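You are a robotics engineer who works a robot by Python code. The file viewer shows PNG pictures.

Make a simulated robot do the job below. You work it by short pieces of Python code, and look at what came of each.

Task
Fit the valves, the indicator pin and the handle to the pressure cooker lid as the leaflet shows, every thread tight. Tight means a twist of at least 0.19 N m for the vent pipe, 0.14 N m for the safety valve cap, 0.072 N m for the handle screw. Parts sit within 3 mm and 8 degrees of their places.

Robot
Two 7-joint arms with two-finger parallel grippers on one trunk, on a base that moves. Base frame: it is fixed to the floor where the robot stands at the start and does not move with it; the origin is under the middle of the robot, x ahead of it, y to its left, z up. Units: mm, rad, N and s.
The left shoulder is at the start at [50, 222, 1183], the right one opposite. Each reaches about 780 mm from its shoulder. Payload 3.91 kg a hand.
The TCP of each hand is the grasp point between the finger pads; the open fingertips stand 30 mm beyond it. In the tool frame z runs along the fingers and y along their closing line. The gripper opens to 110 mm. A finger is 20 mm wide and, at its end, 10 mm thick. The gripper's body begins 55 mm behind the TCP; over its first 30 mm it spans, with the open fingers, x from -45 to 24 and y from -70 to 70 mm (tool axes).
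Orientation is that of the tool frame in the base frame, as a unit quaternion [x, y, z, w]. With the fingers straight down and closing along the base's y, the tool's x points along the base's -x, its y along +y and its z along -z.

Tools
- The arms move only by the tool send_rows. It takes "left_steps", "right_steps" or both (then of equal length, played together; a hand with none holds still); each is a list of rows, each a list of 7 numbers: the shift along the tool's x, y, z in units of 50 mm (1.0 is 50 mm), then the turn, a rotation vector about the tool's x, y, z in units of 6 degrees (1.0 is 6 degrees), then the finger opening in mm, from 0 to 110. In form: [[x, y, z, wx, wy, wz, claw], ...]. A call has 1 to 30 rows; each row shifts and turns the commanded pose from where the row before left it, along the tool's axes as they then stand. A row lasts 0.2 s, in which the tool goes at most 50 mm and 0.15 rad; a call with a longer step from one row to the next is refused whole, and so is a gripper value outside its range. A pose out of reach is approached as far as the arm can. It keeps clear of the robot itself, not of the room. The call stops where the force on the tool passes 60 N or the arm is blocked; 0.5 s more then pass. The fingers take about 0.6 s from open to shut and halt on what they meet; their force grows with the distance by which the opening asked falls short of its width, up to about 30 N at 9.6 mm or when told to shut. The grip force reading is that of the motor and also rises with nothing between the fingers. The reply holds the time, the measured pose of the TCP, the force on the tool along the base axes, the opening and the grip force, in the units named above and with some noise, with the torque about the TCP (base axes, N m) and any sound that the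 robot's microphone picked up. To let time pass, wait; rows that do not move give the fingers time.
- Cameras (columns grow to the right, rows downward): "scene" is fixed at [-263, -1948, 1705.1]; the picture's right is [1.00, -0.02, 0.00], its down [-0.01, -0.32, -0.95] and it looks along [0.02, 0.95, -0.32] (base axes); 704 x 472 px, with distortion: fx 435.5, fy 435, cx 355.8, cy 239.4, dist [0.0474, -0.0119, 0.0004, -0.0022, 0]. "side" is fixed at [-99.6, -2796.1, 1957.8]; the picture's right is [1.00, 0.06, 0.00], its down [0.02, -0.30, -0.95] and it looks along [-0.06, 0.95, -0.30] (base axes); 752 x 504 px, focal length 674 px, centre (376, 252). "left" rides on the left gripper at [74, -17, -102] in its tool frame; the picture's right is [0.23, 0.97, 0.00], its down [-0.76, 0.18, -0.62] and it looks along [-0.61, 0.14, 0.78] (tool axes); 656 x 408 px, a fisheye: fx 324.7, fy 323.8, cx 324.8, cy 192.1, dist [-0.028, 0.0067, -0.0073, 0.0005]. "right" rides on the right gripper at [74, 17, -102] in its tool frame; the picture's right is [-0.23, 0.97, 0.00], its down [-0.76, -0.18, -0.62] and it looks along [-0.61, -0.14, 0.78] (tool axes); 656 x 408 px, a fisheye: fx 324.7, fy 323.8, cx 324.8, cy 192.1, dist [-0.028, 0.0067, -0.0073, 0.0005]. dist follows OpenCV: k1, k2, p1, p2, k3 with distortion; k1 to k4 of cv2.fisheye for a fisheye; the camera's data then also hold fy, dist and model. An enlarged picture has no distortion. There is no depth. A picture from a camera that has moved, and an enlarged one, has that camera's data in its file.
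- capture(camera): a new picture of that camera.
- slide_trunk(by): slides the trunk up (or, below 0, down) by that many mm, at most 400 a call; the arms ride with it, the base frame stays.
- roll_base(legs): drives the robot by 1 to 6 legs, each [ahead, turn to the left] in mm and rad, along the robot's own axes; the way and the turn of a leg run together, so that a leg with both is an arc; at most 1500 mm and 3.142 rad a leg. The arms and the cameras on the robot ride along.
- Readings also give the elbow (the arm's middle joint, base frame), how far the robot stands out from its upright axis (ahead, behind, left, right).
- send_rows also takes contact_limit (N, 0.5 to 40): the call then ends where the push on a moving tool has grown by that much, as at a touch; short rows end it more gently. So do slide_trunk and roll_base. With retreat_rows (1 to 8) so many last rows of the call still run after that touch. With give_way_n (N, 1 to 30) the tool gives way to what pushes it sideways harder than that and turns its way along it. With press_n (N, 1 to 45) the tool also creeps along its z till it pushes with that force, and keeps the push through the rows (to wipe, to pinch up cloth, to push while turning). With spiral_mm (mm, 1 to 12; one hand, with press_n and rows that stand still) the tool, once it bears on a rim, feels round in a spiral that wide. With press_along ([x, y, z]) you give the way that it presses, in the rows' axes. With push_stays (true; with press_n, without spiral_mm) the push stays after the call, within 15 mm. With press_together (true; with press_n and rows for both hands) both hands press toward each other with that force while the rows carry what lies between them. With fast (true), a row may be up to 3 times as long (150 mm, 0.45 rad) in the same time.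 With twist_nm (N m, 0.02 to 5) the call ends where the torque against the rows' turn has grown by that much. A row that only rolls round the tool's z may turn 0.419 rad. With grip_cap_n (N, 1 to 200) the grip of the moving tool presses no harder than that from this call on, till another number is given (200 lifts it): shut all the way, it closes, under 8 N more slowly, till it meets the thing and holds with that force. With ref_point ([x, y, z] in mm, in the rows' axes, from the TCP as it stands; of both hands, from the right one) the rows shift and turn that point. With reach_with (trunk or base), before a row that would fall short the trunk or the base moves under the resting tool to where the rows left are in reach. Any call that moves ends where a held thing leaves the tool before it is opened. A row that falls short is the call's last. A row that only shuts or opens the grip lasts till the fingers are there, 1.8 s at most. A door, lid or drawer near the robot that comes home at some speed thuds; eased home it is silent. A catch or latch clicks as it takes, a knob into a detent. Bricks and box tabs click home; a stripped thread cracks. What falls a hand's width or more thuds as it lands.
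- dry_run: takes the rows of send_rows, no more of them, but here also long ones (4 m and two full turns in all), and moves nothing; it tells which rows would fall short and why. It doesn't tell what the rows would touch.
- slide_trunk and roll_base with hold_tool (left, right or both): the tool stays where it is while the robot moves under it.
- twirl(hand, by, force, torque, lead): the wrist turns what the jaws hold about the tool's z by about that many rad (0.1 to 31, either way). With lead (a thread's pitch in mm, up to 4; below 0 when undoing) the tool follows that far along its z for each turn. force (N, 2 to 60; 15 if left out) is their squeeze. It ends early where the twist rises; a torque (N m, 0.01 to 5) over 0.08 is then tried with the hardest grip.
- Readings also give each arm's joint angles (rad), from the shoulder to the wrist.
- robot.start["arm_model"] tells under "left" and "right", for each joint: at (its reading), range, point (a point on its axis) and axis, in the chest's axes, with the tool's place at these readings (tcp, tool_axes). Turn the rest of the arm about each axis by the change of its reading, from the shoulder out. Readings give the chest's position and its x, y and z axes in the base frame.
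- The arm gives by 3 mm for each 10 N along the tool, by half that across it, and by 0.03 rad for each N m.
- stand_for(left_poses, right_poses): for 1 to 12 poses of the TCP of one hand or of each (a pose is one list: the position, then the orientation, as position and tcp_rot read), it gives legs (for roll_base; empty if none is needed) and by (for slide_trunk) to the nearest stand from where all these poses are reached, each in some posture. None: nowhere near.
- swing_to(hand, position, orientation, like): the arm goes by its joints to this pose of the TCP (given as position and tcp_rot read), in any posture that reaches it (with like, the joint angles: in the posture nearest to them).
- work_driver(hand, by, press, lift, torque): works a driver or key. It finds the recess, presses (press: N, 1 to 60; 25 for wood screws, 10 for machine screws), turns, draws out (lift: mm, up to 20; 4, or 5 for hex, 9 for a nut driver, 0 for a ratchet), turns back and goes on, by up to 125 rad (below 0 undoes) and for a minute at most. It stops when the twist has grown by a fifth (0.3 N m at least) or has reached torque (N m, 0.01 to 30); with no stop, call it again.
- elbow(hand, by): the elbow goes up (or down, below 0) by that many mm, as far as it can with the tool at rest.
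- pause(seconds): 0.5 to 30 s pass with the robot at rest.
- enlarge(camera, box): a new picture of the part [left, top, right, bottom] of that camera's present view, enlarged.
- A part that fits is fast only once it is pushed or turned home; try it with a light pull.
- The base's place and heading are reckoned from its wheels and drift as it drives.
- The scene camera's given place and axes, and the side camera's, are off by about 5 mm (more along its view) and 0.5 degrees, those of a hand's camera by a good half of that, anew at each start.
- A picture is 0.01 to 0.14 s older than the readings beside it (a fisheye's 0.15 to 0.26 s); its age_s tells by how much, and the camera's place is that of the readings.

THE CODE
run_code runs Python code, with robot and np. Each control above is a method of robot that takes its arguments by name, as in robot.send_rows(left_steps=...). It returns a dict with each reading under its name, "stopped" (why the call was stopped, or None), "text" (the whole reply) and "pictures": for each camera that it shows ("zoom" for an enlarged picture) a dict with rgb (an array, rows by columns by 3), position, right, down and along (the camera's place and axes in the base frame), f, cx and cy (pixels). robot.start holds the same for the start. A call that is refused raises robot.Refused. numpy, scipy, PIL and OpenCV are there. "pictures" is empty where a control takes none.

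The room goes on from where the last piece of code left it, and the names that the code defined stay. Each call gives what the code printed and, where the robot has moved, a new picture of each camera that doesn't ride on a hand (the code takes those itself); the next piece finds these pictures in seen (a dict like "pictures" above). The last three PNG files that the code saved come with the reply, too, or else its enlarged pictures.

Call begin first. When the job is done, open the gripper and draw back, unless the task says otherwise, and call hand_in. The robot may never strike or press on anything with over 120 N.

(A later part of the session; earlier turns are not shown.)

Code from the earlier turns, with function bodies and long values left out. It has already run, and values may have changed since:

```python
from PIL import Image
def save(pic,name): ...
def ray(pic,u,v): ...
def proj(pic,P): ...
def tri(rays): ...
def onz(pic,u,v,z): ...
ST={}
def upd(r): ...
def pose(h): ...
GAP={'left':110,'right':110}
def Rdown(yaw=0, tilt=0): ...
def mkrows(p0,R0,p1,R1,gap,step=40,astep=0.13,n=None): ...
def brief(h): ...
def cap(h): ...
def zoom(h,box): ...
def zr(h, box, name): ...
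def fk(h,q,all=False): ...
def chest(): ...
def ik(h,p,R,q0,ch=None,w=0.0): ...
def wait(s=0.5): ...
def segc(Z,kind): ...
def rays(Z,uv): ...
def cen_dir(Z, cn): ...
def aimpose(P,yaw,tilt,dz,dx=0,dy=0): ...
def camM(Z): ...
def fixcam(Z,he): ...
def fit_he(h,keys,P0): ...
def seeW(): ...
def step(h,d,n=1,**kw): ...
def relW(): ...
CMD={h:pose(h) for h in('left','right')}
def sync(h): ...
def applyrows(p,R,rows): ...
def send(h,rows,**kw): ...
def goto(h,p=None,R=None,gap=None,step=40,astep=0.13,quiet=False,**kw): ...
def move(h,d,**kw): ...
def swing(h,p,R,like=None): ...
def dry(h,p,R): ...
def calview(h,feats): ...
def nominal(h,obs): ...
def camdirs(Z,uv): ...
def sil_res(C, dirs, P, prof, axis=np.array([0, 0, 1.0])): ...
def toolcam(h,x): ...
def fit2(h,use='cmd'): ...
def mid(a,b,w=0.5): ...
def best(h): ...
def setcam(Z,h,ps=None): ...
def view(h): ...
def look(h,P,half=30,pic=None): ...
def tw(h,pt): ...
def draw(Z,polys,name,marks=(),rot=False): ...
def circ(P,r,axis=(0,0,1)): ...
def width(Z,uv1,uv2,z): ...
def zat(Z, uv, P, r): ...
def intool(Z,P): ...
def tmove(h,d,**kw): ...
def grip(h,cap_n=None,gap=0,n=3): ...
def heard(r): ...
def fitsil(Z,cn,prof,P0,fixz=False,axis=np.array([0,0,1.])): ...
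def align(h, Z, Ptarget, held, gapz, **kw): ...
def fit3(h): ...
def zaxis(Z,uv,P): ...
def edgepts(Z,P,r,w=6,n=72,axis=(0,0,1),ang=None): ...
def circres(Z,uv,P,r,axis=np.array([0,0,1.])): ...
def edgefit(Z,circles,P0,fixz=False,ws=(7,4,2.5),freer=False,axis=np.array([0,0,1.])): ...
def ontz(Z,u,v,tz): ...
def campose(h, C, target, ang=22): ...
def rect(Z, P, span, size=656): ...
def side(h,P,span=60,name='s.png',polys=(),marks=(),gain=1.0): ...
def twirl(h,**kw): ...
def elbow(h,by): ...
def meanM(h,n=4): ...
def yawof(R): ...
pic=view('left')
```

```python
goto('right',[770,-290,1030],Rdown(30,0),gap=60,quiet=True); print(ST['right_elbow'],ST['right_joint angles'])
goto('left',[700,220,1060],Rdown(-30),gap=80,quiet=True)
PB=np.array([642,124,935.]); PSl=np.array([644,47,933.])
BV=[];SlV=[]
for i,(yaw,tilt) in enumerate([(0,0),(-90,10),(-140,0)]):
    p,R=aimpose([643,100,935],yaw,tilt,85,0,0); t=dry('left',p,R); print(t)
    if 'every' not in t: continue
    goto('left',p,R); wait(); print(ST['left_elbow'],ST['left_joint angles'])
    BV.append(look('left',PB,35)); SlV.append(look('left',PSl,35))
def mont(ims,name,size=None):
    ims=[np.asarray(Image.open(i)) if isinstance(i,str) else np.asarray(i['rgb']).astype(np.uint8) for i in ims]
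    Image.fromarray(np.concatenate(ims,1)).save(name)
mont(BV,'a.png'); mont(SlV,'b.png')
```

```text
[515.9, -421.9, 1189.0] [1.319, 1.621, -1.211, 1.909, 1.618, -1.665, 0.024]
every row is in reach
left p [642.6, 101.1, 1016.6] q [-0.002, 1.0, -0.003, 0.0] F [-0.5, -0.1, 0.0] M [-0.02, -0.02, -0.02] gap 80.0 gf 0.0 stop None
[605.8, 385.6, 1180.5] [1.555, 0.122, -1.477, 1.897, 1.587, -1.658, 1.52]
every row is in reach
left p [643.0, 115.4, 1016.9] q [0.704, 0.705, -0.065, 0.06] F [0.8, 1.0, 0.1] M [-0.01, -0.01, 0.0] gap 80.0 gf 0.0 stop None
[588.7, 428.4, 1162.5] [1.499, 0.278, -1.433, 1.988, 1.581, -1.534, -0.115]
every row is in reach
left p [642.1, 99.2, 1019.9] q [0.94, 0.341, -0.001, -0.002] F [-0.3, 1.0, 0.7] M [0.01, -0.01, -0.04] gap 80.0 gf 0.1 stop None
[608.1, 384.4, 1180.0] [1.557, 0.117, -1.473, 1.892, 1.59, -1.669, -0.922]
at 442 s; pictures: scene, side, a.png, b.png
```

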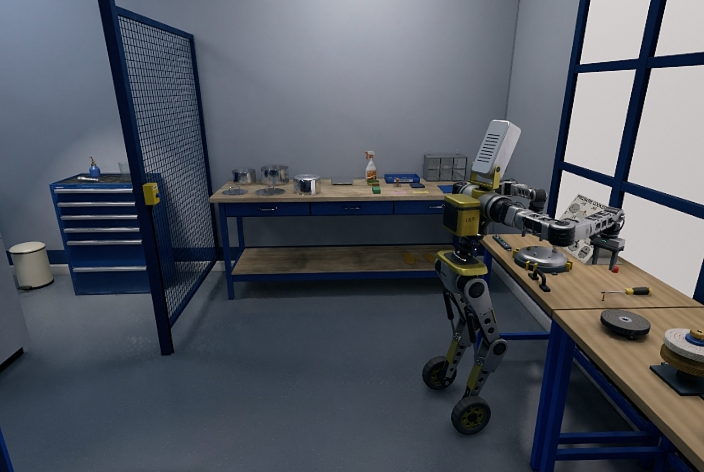

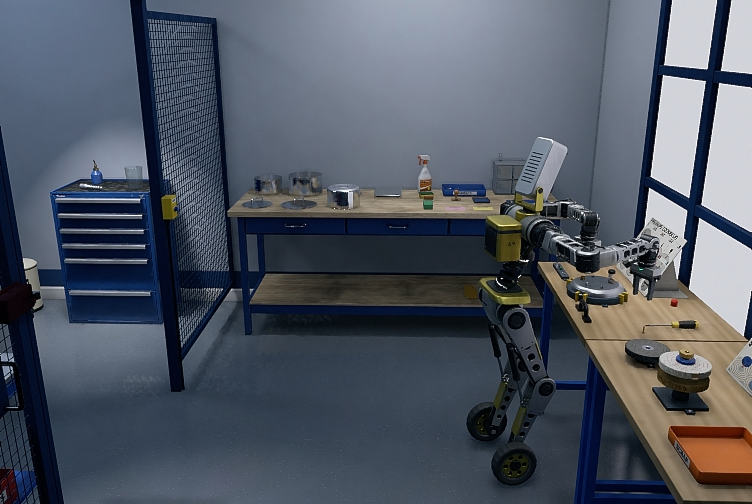

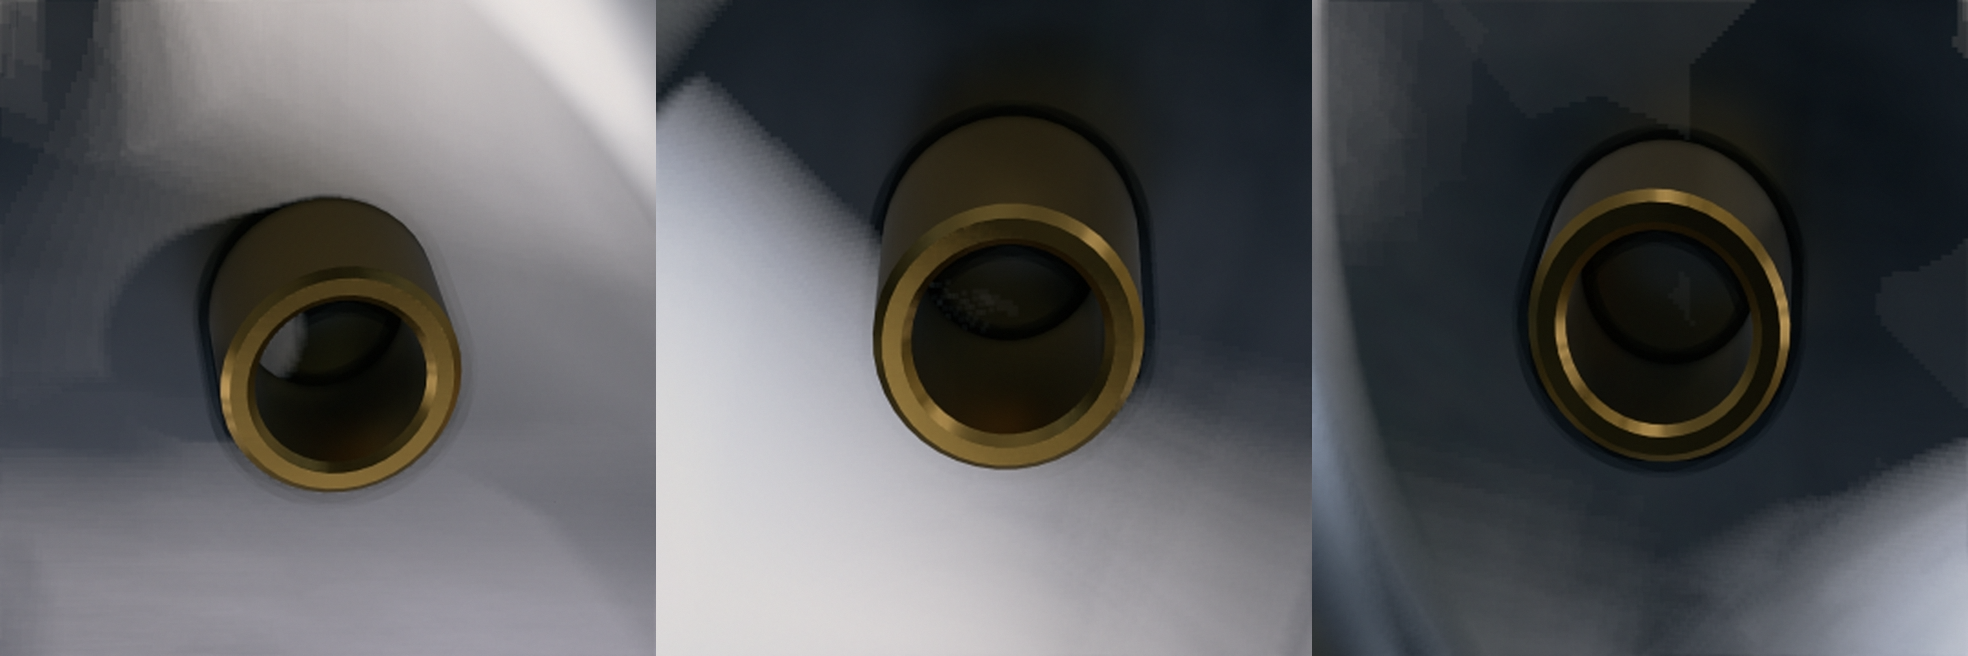

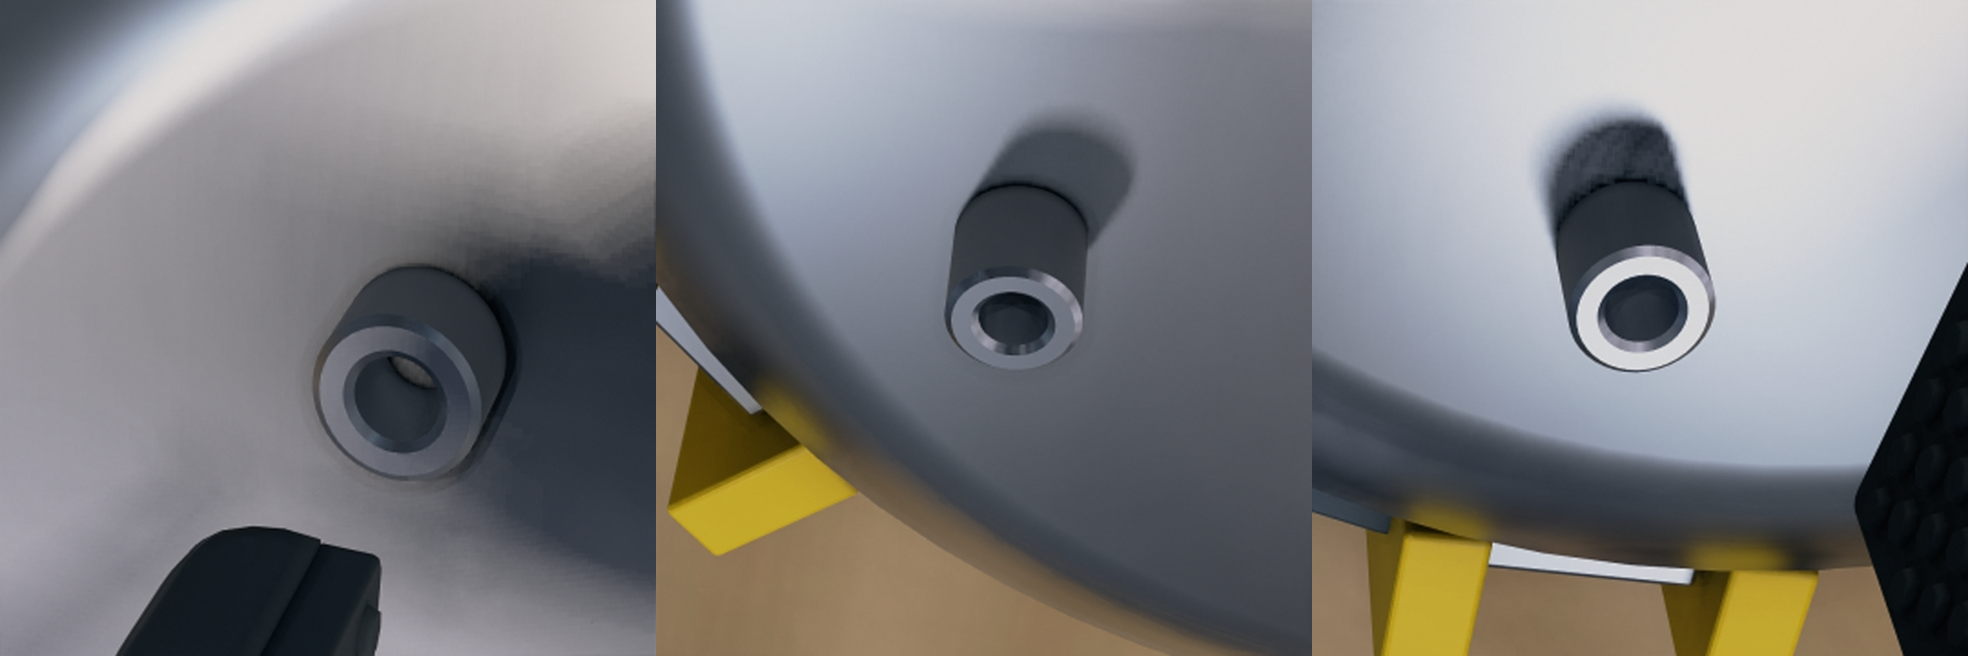

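```python
PB,e=tri([ray(BV[0],340,384),ray(BV[1],352,342),ray(BV[2],347,328)]); print(PB,e)
PSl,e=tri([ray(SlV[0],395,402),ray(SlV[1],358,323),ray(SlV[2],330,313)]); print(PSl,e)
print('brass OD',width(BV[1],(217,340),(488,340),PB[2]-0.8),'ID',width(BV[1],(256,340),(448,340),PB[2]-0.8),'foot',zat(BV[1],(355,115),PB,9.5))
print('sleeve OD',width(SlV[1],(289,320),(428,320),PSl[2]-0.8),'ID',width(SlV[1],(323,320),(393,320),PSl[2]-0.8),'foot',zat(SlV[1],(365,184),PSl,6))
p,R=campose('left',[610,400,1000],[642,124,945]); print(p,dry('left',p,R))
goto('left',[650,260,1060],Rdown(-90),gap=110,quiet=True); goto('left',p,R); print(ST['left_elbow'],ST['left_joint angles'])
PP=np.array([783,-322,880.]); PV_=[]
for yaw,tilt in [(0,10),(-70,15)]:
    p,R=aimpose(PP,yaw,tilt,75); t=dry('right',p,R); print(t)
    if 'every' not in t: continue
    goto('right',p,R); wait(); print(ST['right_elbow'],ST['right_joint angles']); PV_.append(look('right',PP,45))
mont(PV_,'a.png')
```

```text
[643.84 125.92 937.48] [0.46, 0.32, 0.73]
[646.29  50.55 935.12] [0.48, 0.31, 0.74]
brass OD 18.899543570433995 ID 13.390310971391656 foot 922.2002732024482
sleeve OD 13.013958531956652 ID 6.553956297619652 foot 921.8064212932228
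[ 643.56  279.58 1004.52] every row is in reach
left p [642.2, 278.8, 1002.8] q [0.584, 0.657, -0.316, 0.357] F [-0.5, 0.1, 1.0] M [0.01, 0.02, 0.0] gap 109.8 gf 0.0 stop None
[372.5, 579.9, 1116.4] [0.991, 1.143, -1.164, 2.028, 2.183, -0.991, -1.155]
every row is in reach
right p [771.5, -323.8, 953.6] q [0.0, 0.996, -0.001, 0.089] F [0.5, -0.5, -0.2] M [0.0, -0.02, 0.02] gap 59.6 gf 0.0 stop None
[475.9, -433.2, 1200.4] [1.223, 1.77, -1.421, 1.969, 1.473, -1.213, 0.485]
every row is in reach
right p [779.5, -303.7, 951.9] q [0.572, 0.81, -0.075, 0.107] F [-0.4, -0.6, -0.5] M [-0.01, 0.01, 0.01] gap 59.6 gf 0.0 stop None
[529.0, -419.2, 1182.6] [1.176, 1.583, -1.344, 1.997, 1.257, -1.506, 1.927]
at 451 s; pictures: scene, side, a.png
```

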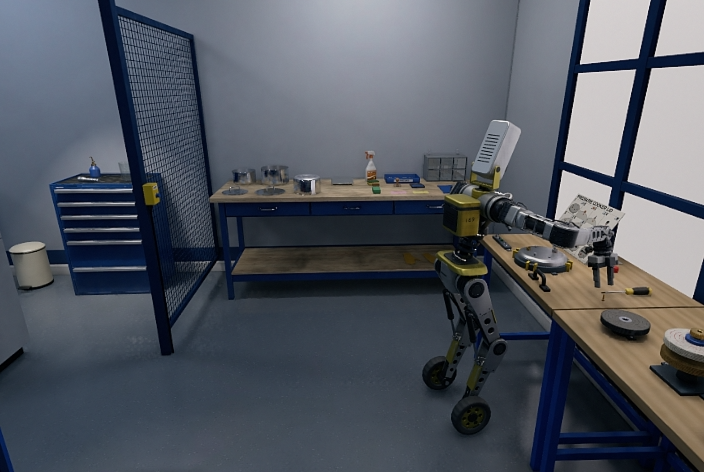

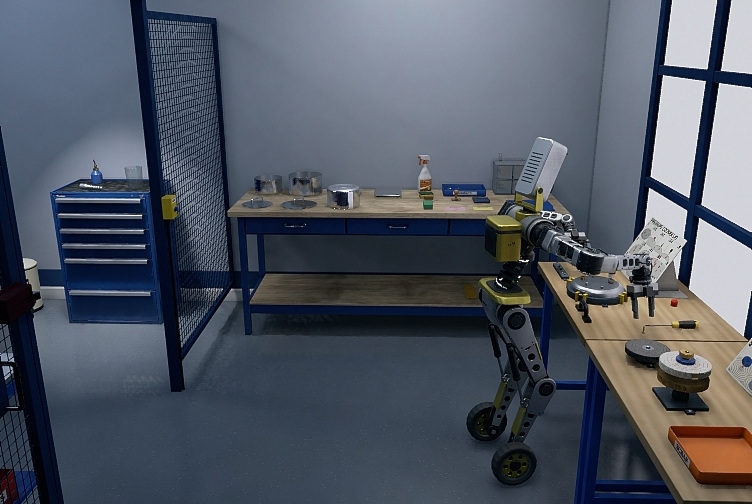

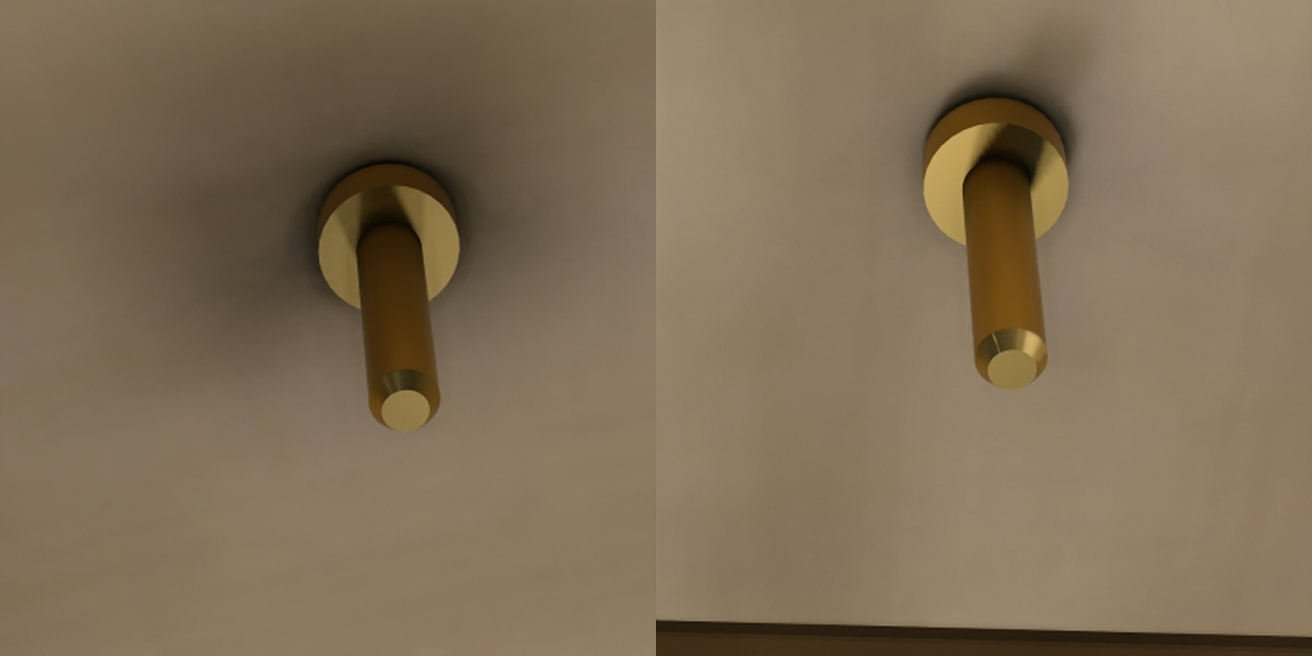

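```python
def send(h,rows,**kw):
    r=upd(robot.send_rows(**{h+'_steps':rows},**kw)); GAP[h]=rows[-1][6]
    CMD[h]=applyrows(*CMD[h],rows); p,R=pose(h)
    if r['stopped'] or 'press_n' in kw or 'give_way_n' in kw or np.linalg.norm(p-CMD[h][0])>5 or (R.inv()*CMD[h][1]).magnitude()>0.03:
        if not r['stopped'] and not kw: print('!! off command',p-CMD[h][0],(R.inv()*CMD[h][1]).as_rotvec())
        sync(h)
    elif not kw and np.abs(np.array(rows)[:,:3]).sum()*50>4:
        CMD[h]=(CMD[h][0]+0.2*(p-CMD[h][0]),mid(CMD[h],(p,R),0.1)[1])
    return r
PPt,e=tri([ray(PV_[0],405.5,411),ray(PV_[1],356,369)]); print(PPt,e)
zd=zaxis(PV_[1],(340,186),PPt); print('disc top',zd,'d',width(PV_[1],(267,186),(413,186),zd[0]),'stem',width(PV_[1],(319,358),(392,358),PPt[2]-2),'tip',width(PV_[1],(331,369),(381,369),PPt[2]),'foot',zat(PV_[1],(341,97),PPt,6.2))
```

```text
[ 783.91 -316.1   890.41] [0.06, 0.06]
disc top (np.float64(865.3263179055741), np.float64(0.04281755981341288)) d 12.91165033856811 stem 6.003800483542088 tip 4.075207725409568 foot 861.4575419703853
at 451 s; pictures: none, as the robot has not moved
```

```python
goto('right',[*PPt[:2],945],Rdown(0),gap=24,quiet=True)
goto('right',[*PPt[:2],910.5],step=7); wait()
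Z=look('right',tw('right',[0,0,33]),40)
Pt=edgefit(Z,[(0,2.04),(-25.1,6.43,(-130,130))],PPt,ws=(16,10,5,2.5),fixz=True); print(intool(Z,Pt))
Pd=edgefit(Z,[(0,6.43,(-130,130))],Pt-[0,0,25.1],ws=(5,2.5)); print(intool(Z,Pd))
draw(Z,[circ(Pt,2.04),circ(Pt-[0,0,25.1],6.43)],'a.png')
```

```text
right p [785.4, -315.5, 910.1] q [0.002, 1.0, -0.001, 0.002] F [-0.3, 0.3, -0.6] M [0.01, 0.03, 0.01] gap 23.5 gf 0.1 stop None
  fit [ 783.08 -315.2   890.41] [2.04 6.43] inl 0.97 92
[ 1.78  0.46 19.95]
  fit [ 783.28 -315.25  864.88] [6.43] inl 0.99 73
[ 1.64  0.45 45.47]
at 456 s; pictures: scene, side, a.png
```

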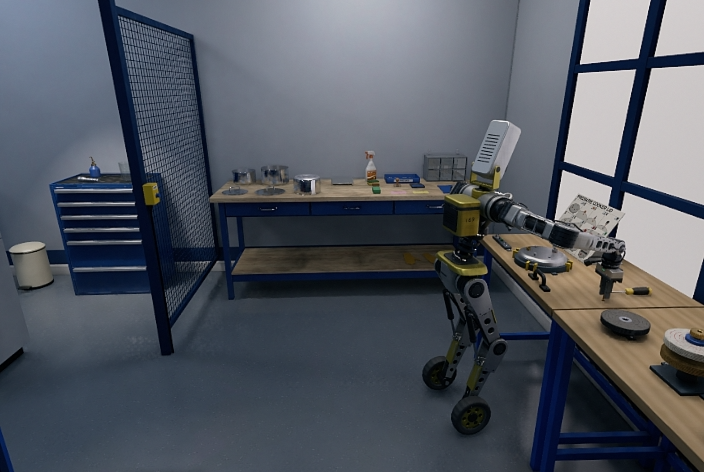

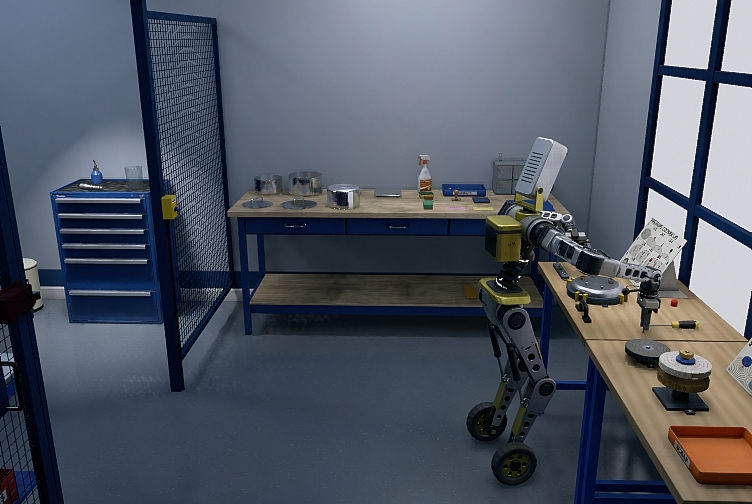

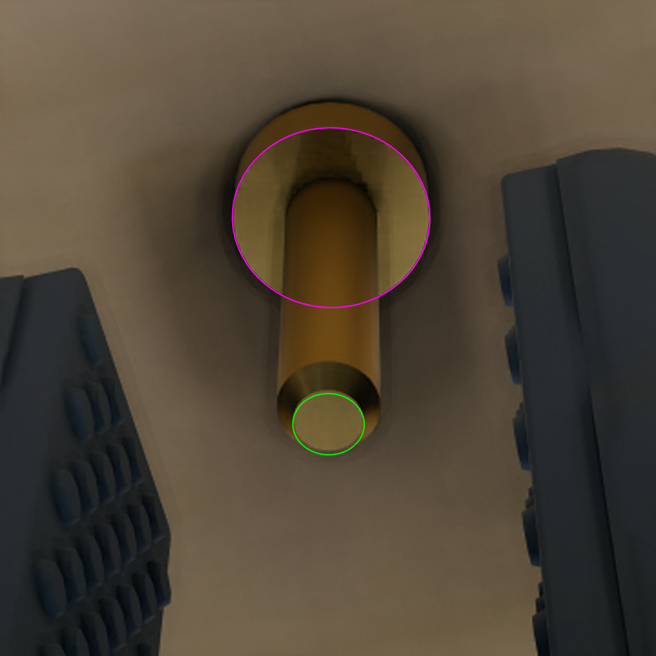

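```python
tmove('right',[1.65,0.45,0.5],gap=14,quiet=True); wait()
Z=look('right',tw('right',[0,0,33]),40)
Pd=edgefit(Z,[(0,6.43,(-130,130))],tw('right',[0,0,45]),ws=(10,5,2.5)); print(intool(Z,Pd))
r=grip('right',7); heard(r); grip('right',14)
move('right',[0,0,25],step=5); wait()
Z=look('right',tw('right',[0,0,38]),35)
Pd=edgefit(Z,[(0,6.43,(-70,70))],tw('right',[0,0,45]),ws=(10,5,2.5),fixz=True); print(intool(Z,Pd))
draw(Z,[circ(Pd,6.43),circ(tw('right',[0,0,19.7]),2.04)],'a.png')
```

```text
fit [ 785.83 -316.77  861.  ] [6.43] inl 0.89 35
[-1.33 -0.64 48.86]
right p [783.8, -316.5, 909.2] q [0.001, 1.0, -0.001, 0.002] F [0.5, -0.8, -0.3] M [0.02, -0.01, -0.02] gap 5.0 gf 7.8 stop None
  >> right joints allow a turn about the tool's z of: [2.443, -3.316]
right p [783.8, -316.5, 909.2] q [0.001, 1.0, -0.001, 0.002] F [0.4, -0.1, -0.1] M [0.01, -0.01, -0.01] gap 4.8 gf 14.7 stop None
right p [784.1, -316.6, 934.3] q [0.001, 1.0, -0.001, 0.002] F [-0.5, 0.0, 0.6] M [0.01, 0.01, 0.01] gap 4.8 gf 14.1 stop None
  fit [ 783.13 -316.31  889.35] [6.43] inl 1.0 67
[ 0.41 -0.03 45.  ]
at 461 s; pictures: scene, side, a.png
```

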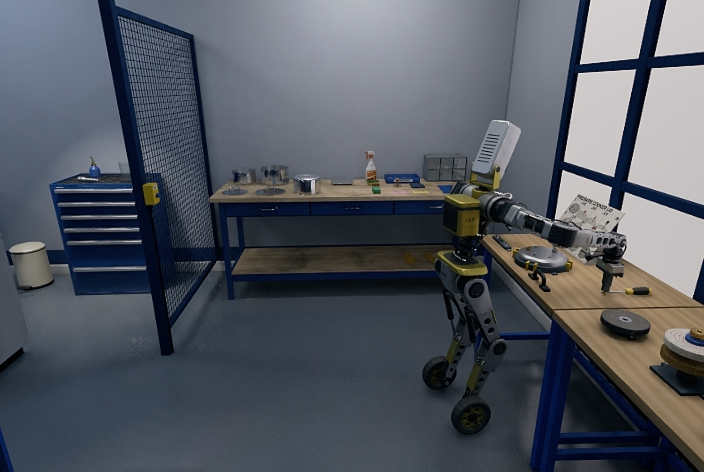

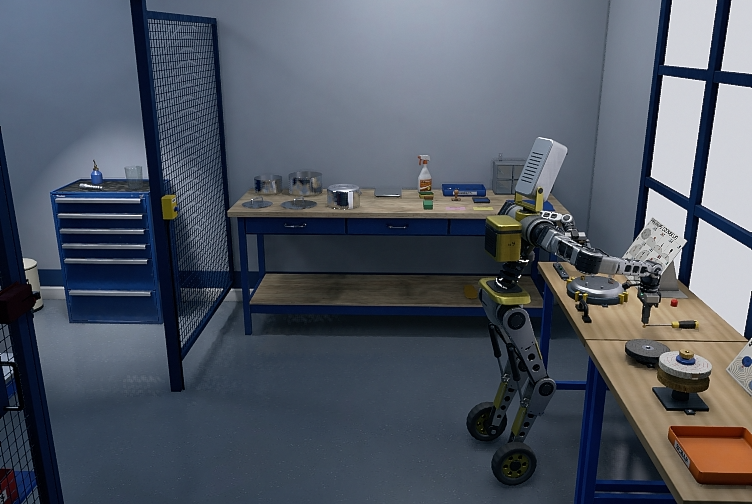

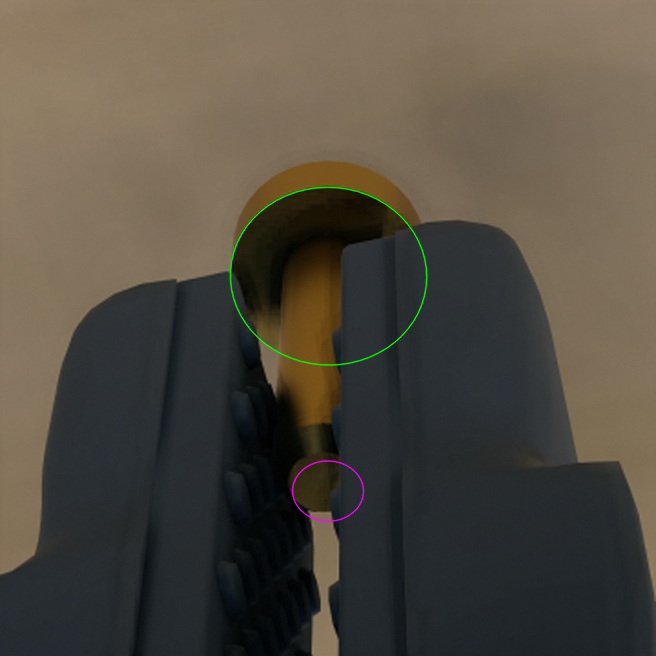

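```python
move('right',[0,0,105],step=25,quiet=True)
goto('right',[*PB[:2],1040],Rdown(7),step=25,quiet=True)
goto('right',[*PB[:2],937+49.7+12],step=8); wait(); print(ST['right_elbow'],ST['right_joint angles'])
Z=look('right',tw('right',[0,0,52]),35)
Pb=edgefit(Z,[(-0.8,9.45,(-100,100))],PB,ws=(12,6,2.5),fixz=True); print(intool(Z,Pb))
draw(Z,[circ(tw('right',[0.4,0,45]),6.43),circ(Pb-[0,0,0.8],9.45),circ(Pb-[0,0,0.8],6.7)],'b.png')
Zs=side('left',[*PB[:2],945],span=60,name='a.png',gain=1.4)
```

```text
right p [644.7, 126.7, 998.7] q [-0.06, 0.998, 0.0, -0.002] F [0.3, 0.2, 0.0] M [-0.01, 0.0, -0.02] gap 4.8 gf 14.2 stop None
[732.6, -147.3, 1152.9] [1.461, 0.36, -1.442, 2.063, 1.525, -1.698, 1.831]
  fit [643.35 125.48 937.48] [9.45] inl 0.84 44
[ 1.02 -0.74 61.13]
at 468 s; pictures: scene, side, b.png, a.png
```

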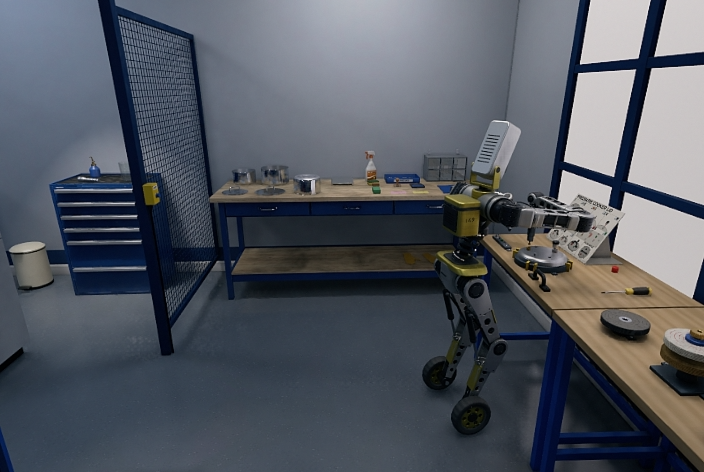

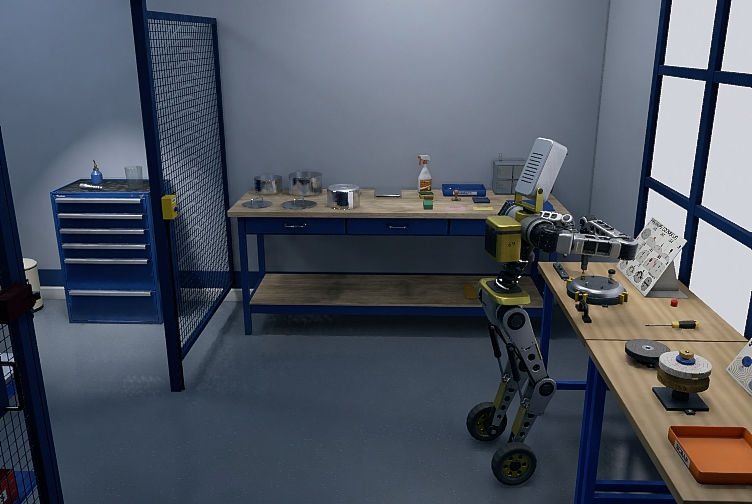

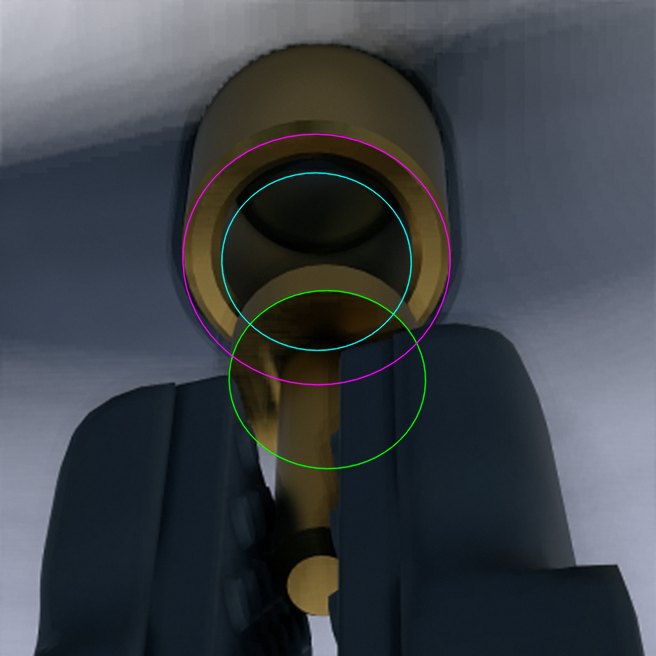

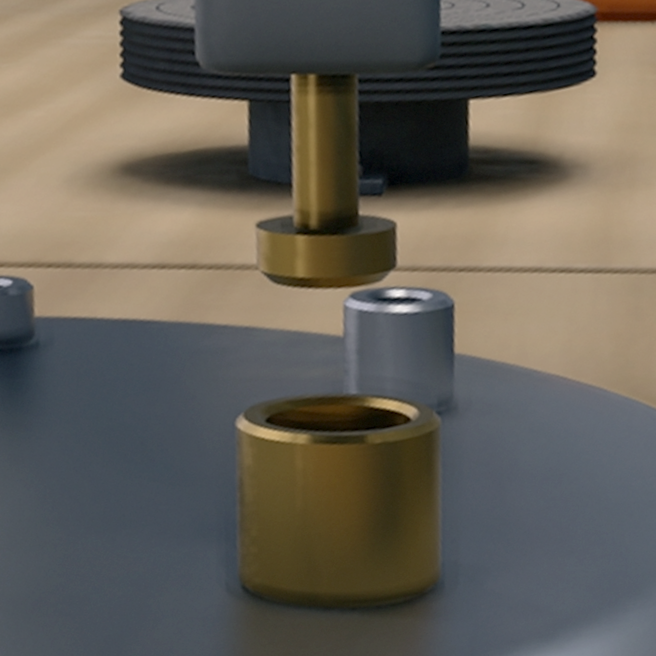

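```python
tmove('right',[1.1,-0.55,4],quiet=True); tmove('right',[0,0,6],step=3); wait()
Z=look('right',tw('right',[0,0,48]),30); draw(Z,[],'b.png')
Zs=side('left',[*PB[:2],942],span=50,name='a.png',gain=1.4); mont(['a.png','b.png'],'a.png'); Image.new('RGB',(8,8)).save('b.png')
```

```text
right p [644.1, 124.9, 988.6] q [-0.061, 0.998, 0.0, 0.0] F [-0.2, 0.2, -0.3] M [-0.01, 0.03, 0.03] gap 4.8 gf 14.4 stop None
at 470 s; pictures: scene, side, a.png, b.png
```

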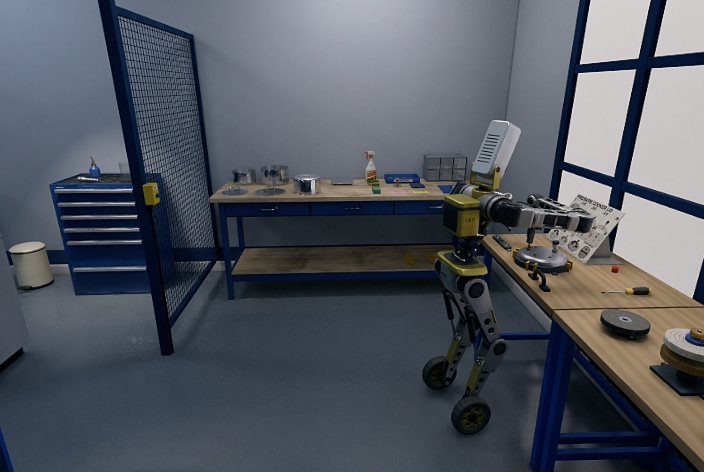

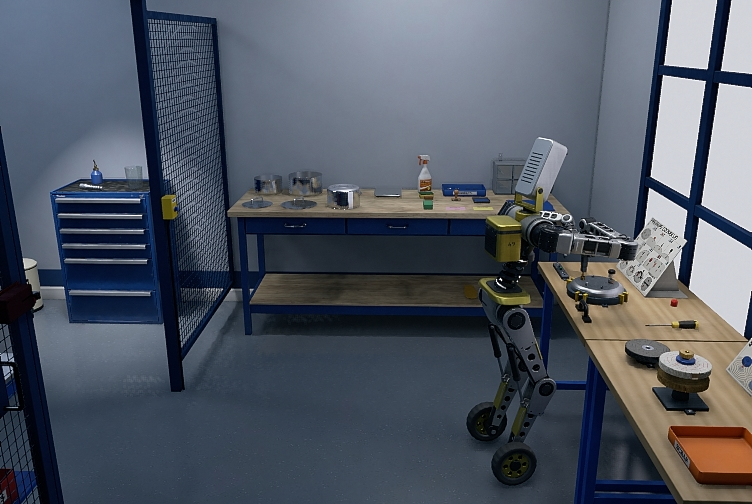

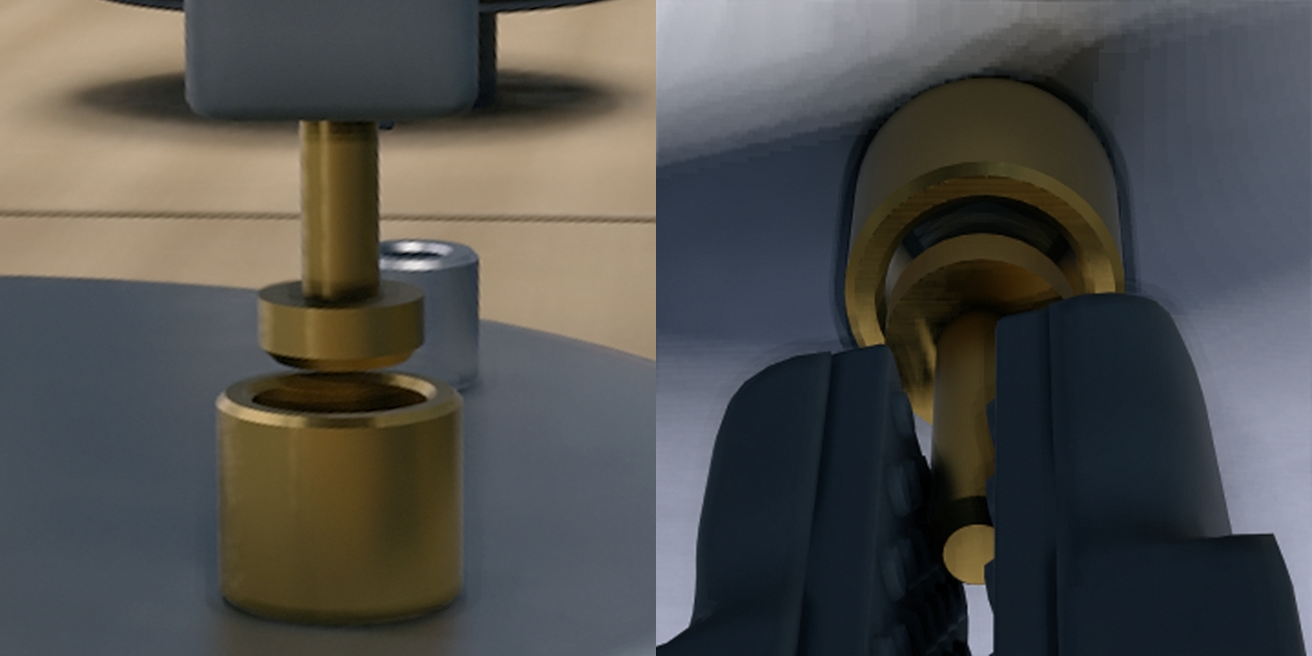

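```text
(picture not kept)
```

```python
r=move('right',[0,0,-21],step=1.0,contact_limit=2.5); heard(r); wait(); brief('right')
Zs=side('left',[*PB[:2],942],span=50,name='a.png',gain=1.4)
```

```text
right p [644.5, 124.8, 969.3] q [-0.061, 0.998, 0.001, 0.0] F [0.6, 0.5, 0.8] M [0.02, 0.02, -0.01] gap 4.8 gf 14.0 stop stopped in row 21 (right hand): the force on the tool changed by as much as was asked; the commanded pose now lies on the row's line, as far along as the tool got
  >> right joints allow a turn about the tool's z of: [1.222, -4.712] | stopped in row 21 (right hand): the force on the tool changed by as much as was asked; the commanded pose now lies on the row's line, as far along as the tool got
right p [644.5, 124.8, 969.3] q [-0.061, 0.998, 0.0, 0.0] F [0.1, 0.2, -0.5] M [0.04, 0.03, -0.01] gap 4.8 gf 14.5 stop None
at 475 s; pictures: scene, side, a.png
```

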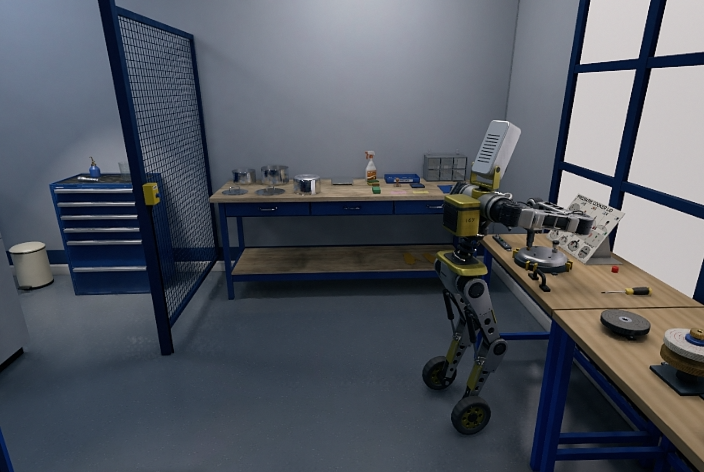

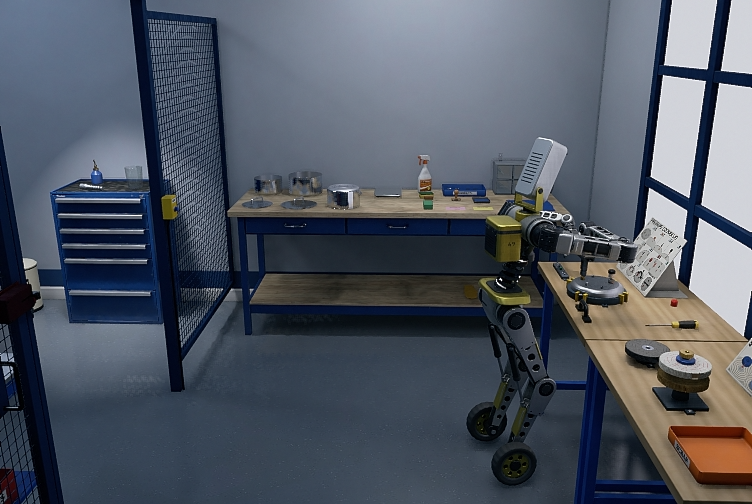

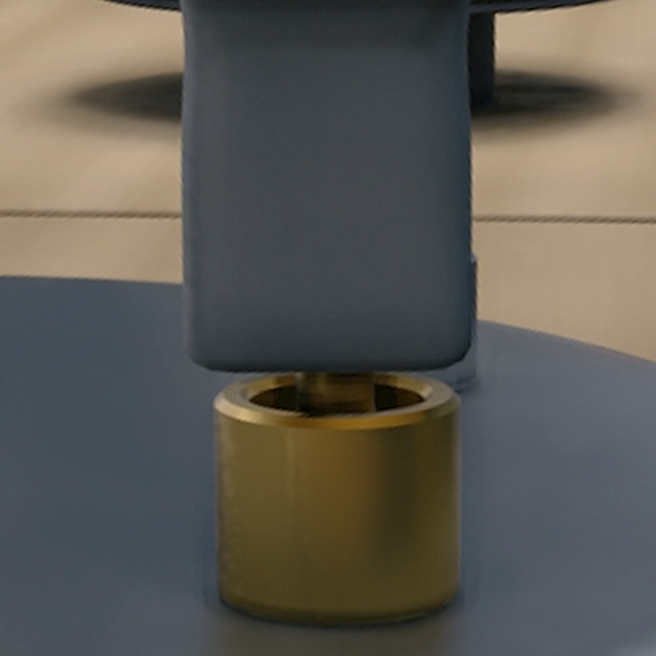

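```python
grip('right',gap=18)
move('right',[0,0,60],step=8,quiet=True); wait()
Zs=side('left',[*PB[:2],942],span=50,name='a.png',gain=1.4)
Z=look('right',[*PB[:2],942],30); draw(Z,[],'b.png'); mont(['a.png','b.png'],'a.png')
goto('right',[690,-120,1060],Rdown(60),gap=110,quiet=True)
p,R=campose('right',[690,-170,1000],[644,126,945]); print(p,dry('right',p,R))
goto('right',p,R); print(ST['right_elbow'],ST['right_joint angles'])
goto('left',[610,400,1020],Rdown(-80),gap=60,quiet=True)
PSp=np.array([596,428,900.]); SpV=[]
for yaw,tilt in [(-90,10),(0,15)]:
    p,R=aimpose(PSp,yaw,tilt,65); t=dry('left',p,R); print(t)
    if 'every' not in t: continue
    goto('left',p,R); wait(); print(ST['left_elbow'],ST['left_joint angles']); SpV.append(look('left',PSp-[0,0,10],45))
mont(SpV,'b.png')
```

```text
right p [644.5, 124.9, 969.3] q [-0.061, 0.998, 0.0, 0.0] F [0.4, 1.3, 0.2] M [0.03, -0.05, 0.0] gap 18.0 gf 0.0 stop None
[ 689.5   -44.59 1008.27] every row is in reach
right p [689.8, -45.8, 1009.3] q [0.667, -0.569, -0.365, -0.313] F [0.7, 0.1, -0.2] M [-0.01, -0.04, 0.0] gap 110.0 gf 0.0 stop None
[530.1, -419.9, 1171.4] [1.054, 1.562, -1.325, 2.225, 2.382, -0.805, -1.304]
every row is in reach
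left p [596.6, 438.3, 962.5] q [0.704, 0.705, -0.063, 0.061] F [-0.5, 0.6, -1.2] M [0.02, -0.02, 0.01] gap 60.2 gf 0.0 stop None
[334.0, 591.1, 1151.9] [1.189, 1.333, -1.262, 2.096, 1.618, -1.48, -1.084]
every row is in reach
left p [579.0, 428.6, 962.1] q [0.0, 0.992, 0.0, 0.128] F [-0.5, -0.1, -0.2] M [0.0, 0.0, -0.02] gap 60.2 gf 0.1 stop None
[294.0, 592.6, 1168.2] [1.079, 1.471, -1.218, 2.403, 1.271, -1.314, 0.696]
at 491 s; pictures: scene, side, a.png, b.png
```

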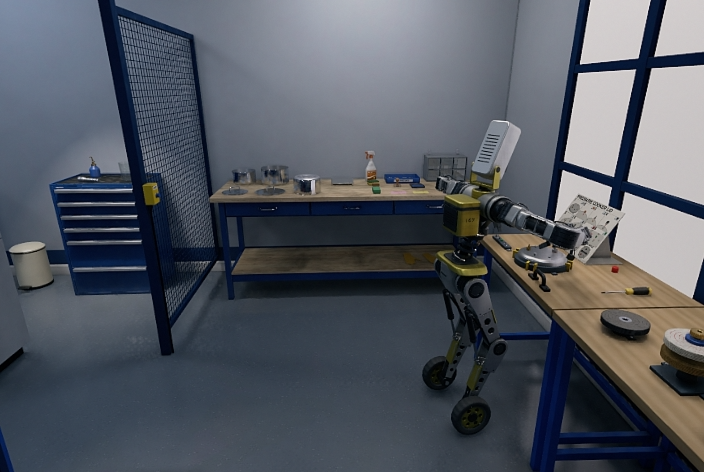

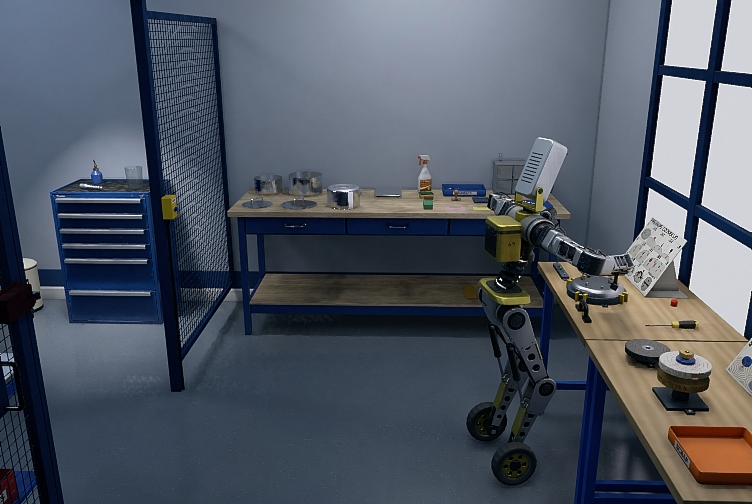

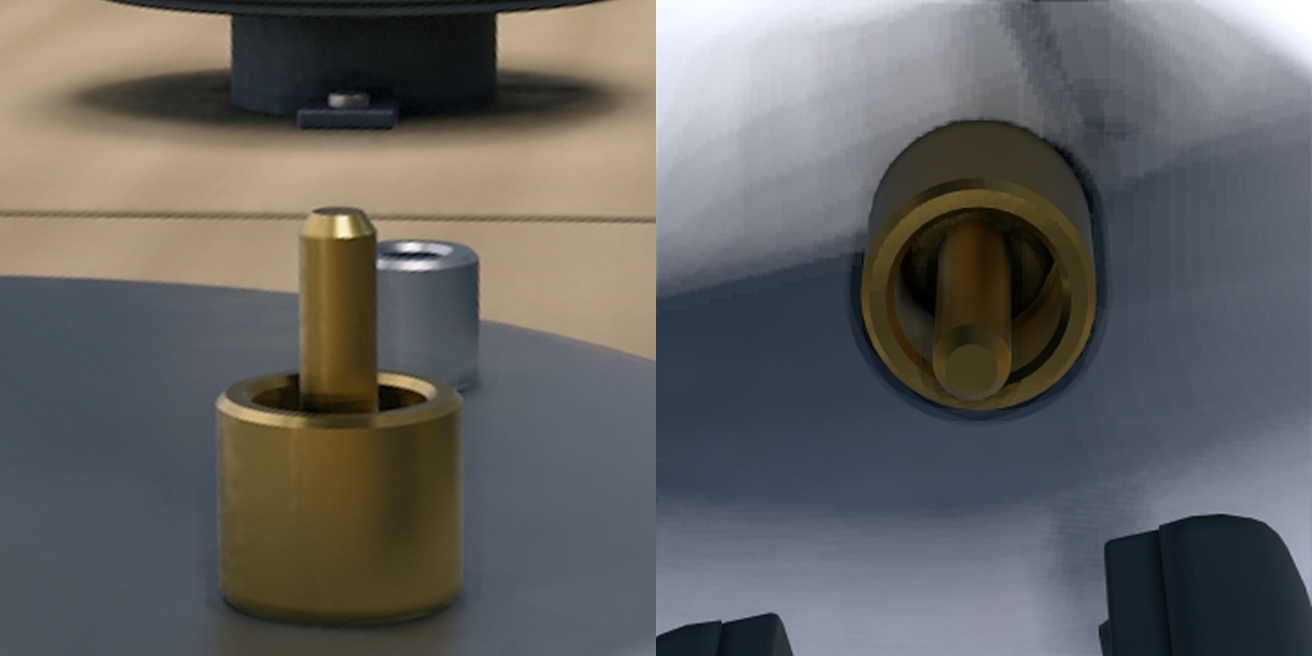

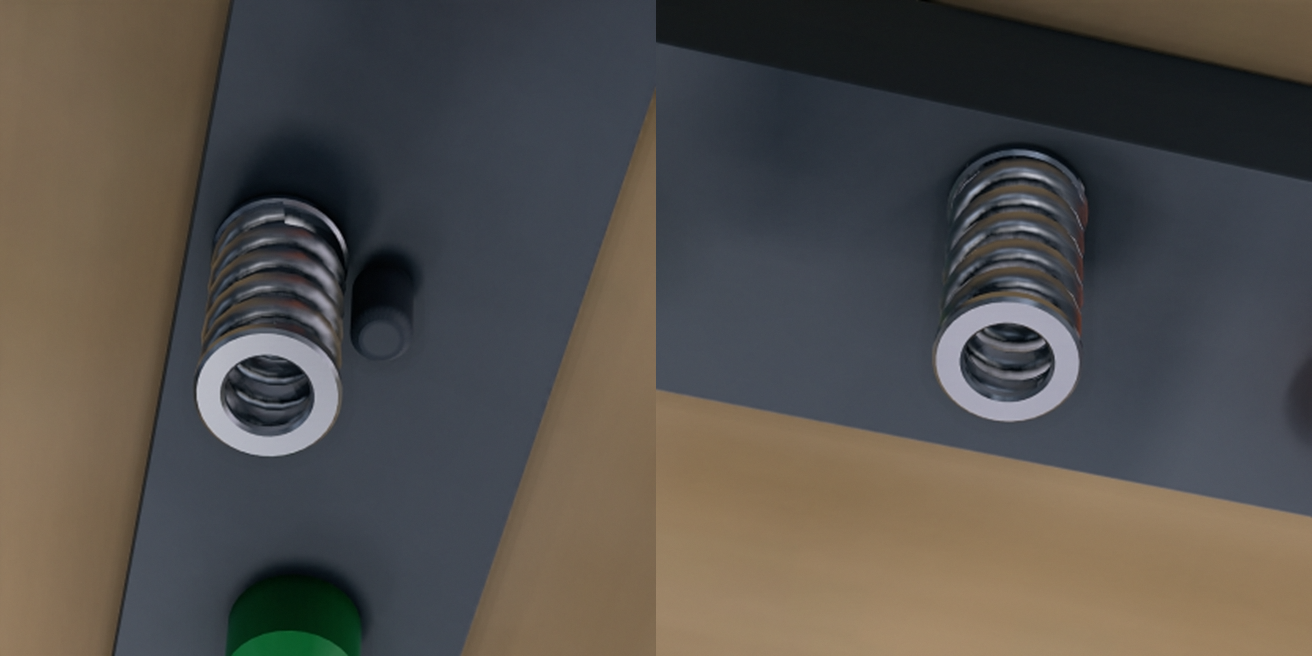

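```python
PSp,e=tri([ray(SpV[0],268,395),ray(SpV[1],351,362)]); print(PSp,e)
print('OD',width(SpV[0],(195,392),(342,396),PSp[2]),'ID',width(SpV[0],(221,394),(314,396),PSp[2]),'foot',zat(SpV[0],(283,197),PSp,6.2),zat(SpV[1],(366,148),PSp,6.2))
print('peg',onz(SpV[0],382,334,886))
for Z_ in SpV: edgefit(Z_,[(0,5.9),(0,3.9)],PSp,fixz=True,freer=True,ws=(5,2.5))
Zs=side('right',[*PB[:2],945],span=60,name='a.png',gain=1.4)
```

```text
[590.84 428.8  899.28] [0.82, 0.82]
OD 12.150671088374004 ID 7.6910415161156935 foot 879.8185625247174 877.2671098739061
peg [600.98 428.04 886.  ]
  fit [591.09 428.75 899.28] [5.91 3.73] inl 0.77 70
  fit [590.08 429.23 899.28] [5.84 3.85] inl 1.0 147
at 491 s; pictures: a.png
```

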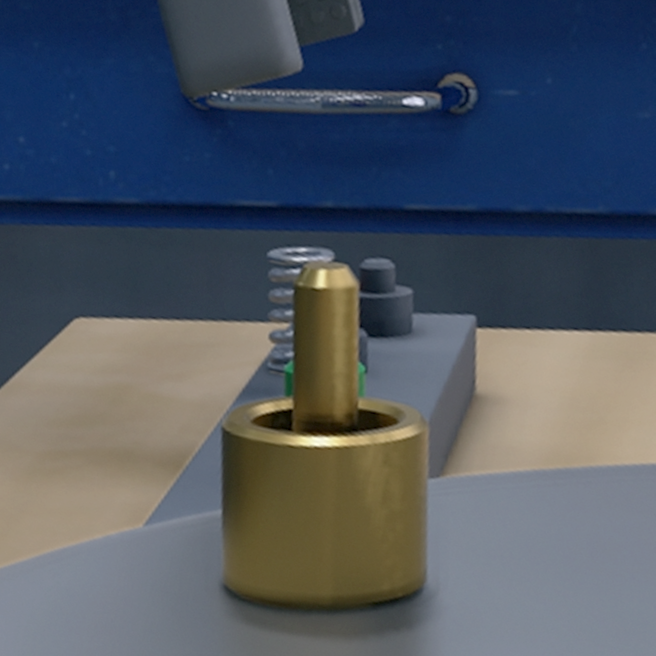

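```python
goto('left',[*PSp[:2],955],Rdown(0),gap=28,quiet=True)
goto('left',[*PSp[:2],921.5],step=7); wait()
Z=look('left',tw('left',[0,0,30]),35)
Pt=edgefit(Z,[(0,5.85),(0,3.83)],PSp,ws=(16,10,5,2.5),fixz=True); print(intool(Z,Pt))
Pd=edgefit(Z,[(0,5.85),(0,3.83)],Pt,ws=(4,2.5)); print(intool(Z,Pd))
draw(Z,[circ(Pt,5.85),circ(Pt,3.83),circ(Pt-[0,0,21.5],6.1)],'a.png')
```

```text
left p [589.3, 428.9, 920.6] q [0.001, 1.0, -0.002, -0.001] F [-0.3, 0.1, 0.6] M [-0.03, 0.02, 0.02] gap 28.1 gf 0.1 stop None
  fit [591.11 428.81 899.28] [5.85 3.83] inl 0.9 48
[-1.15  0.08 21.88]
  fit [590.52 428.73 900.25] [5.85 3.83] inl 0.81 48
[-0.56 -0.   20.91]
at 494 s; pictures: scene, side, a.png
```

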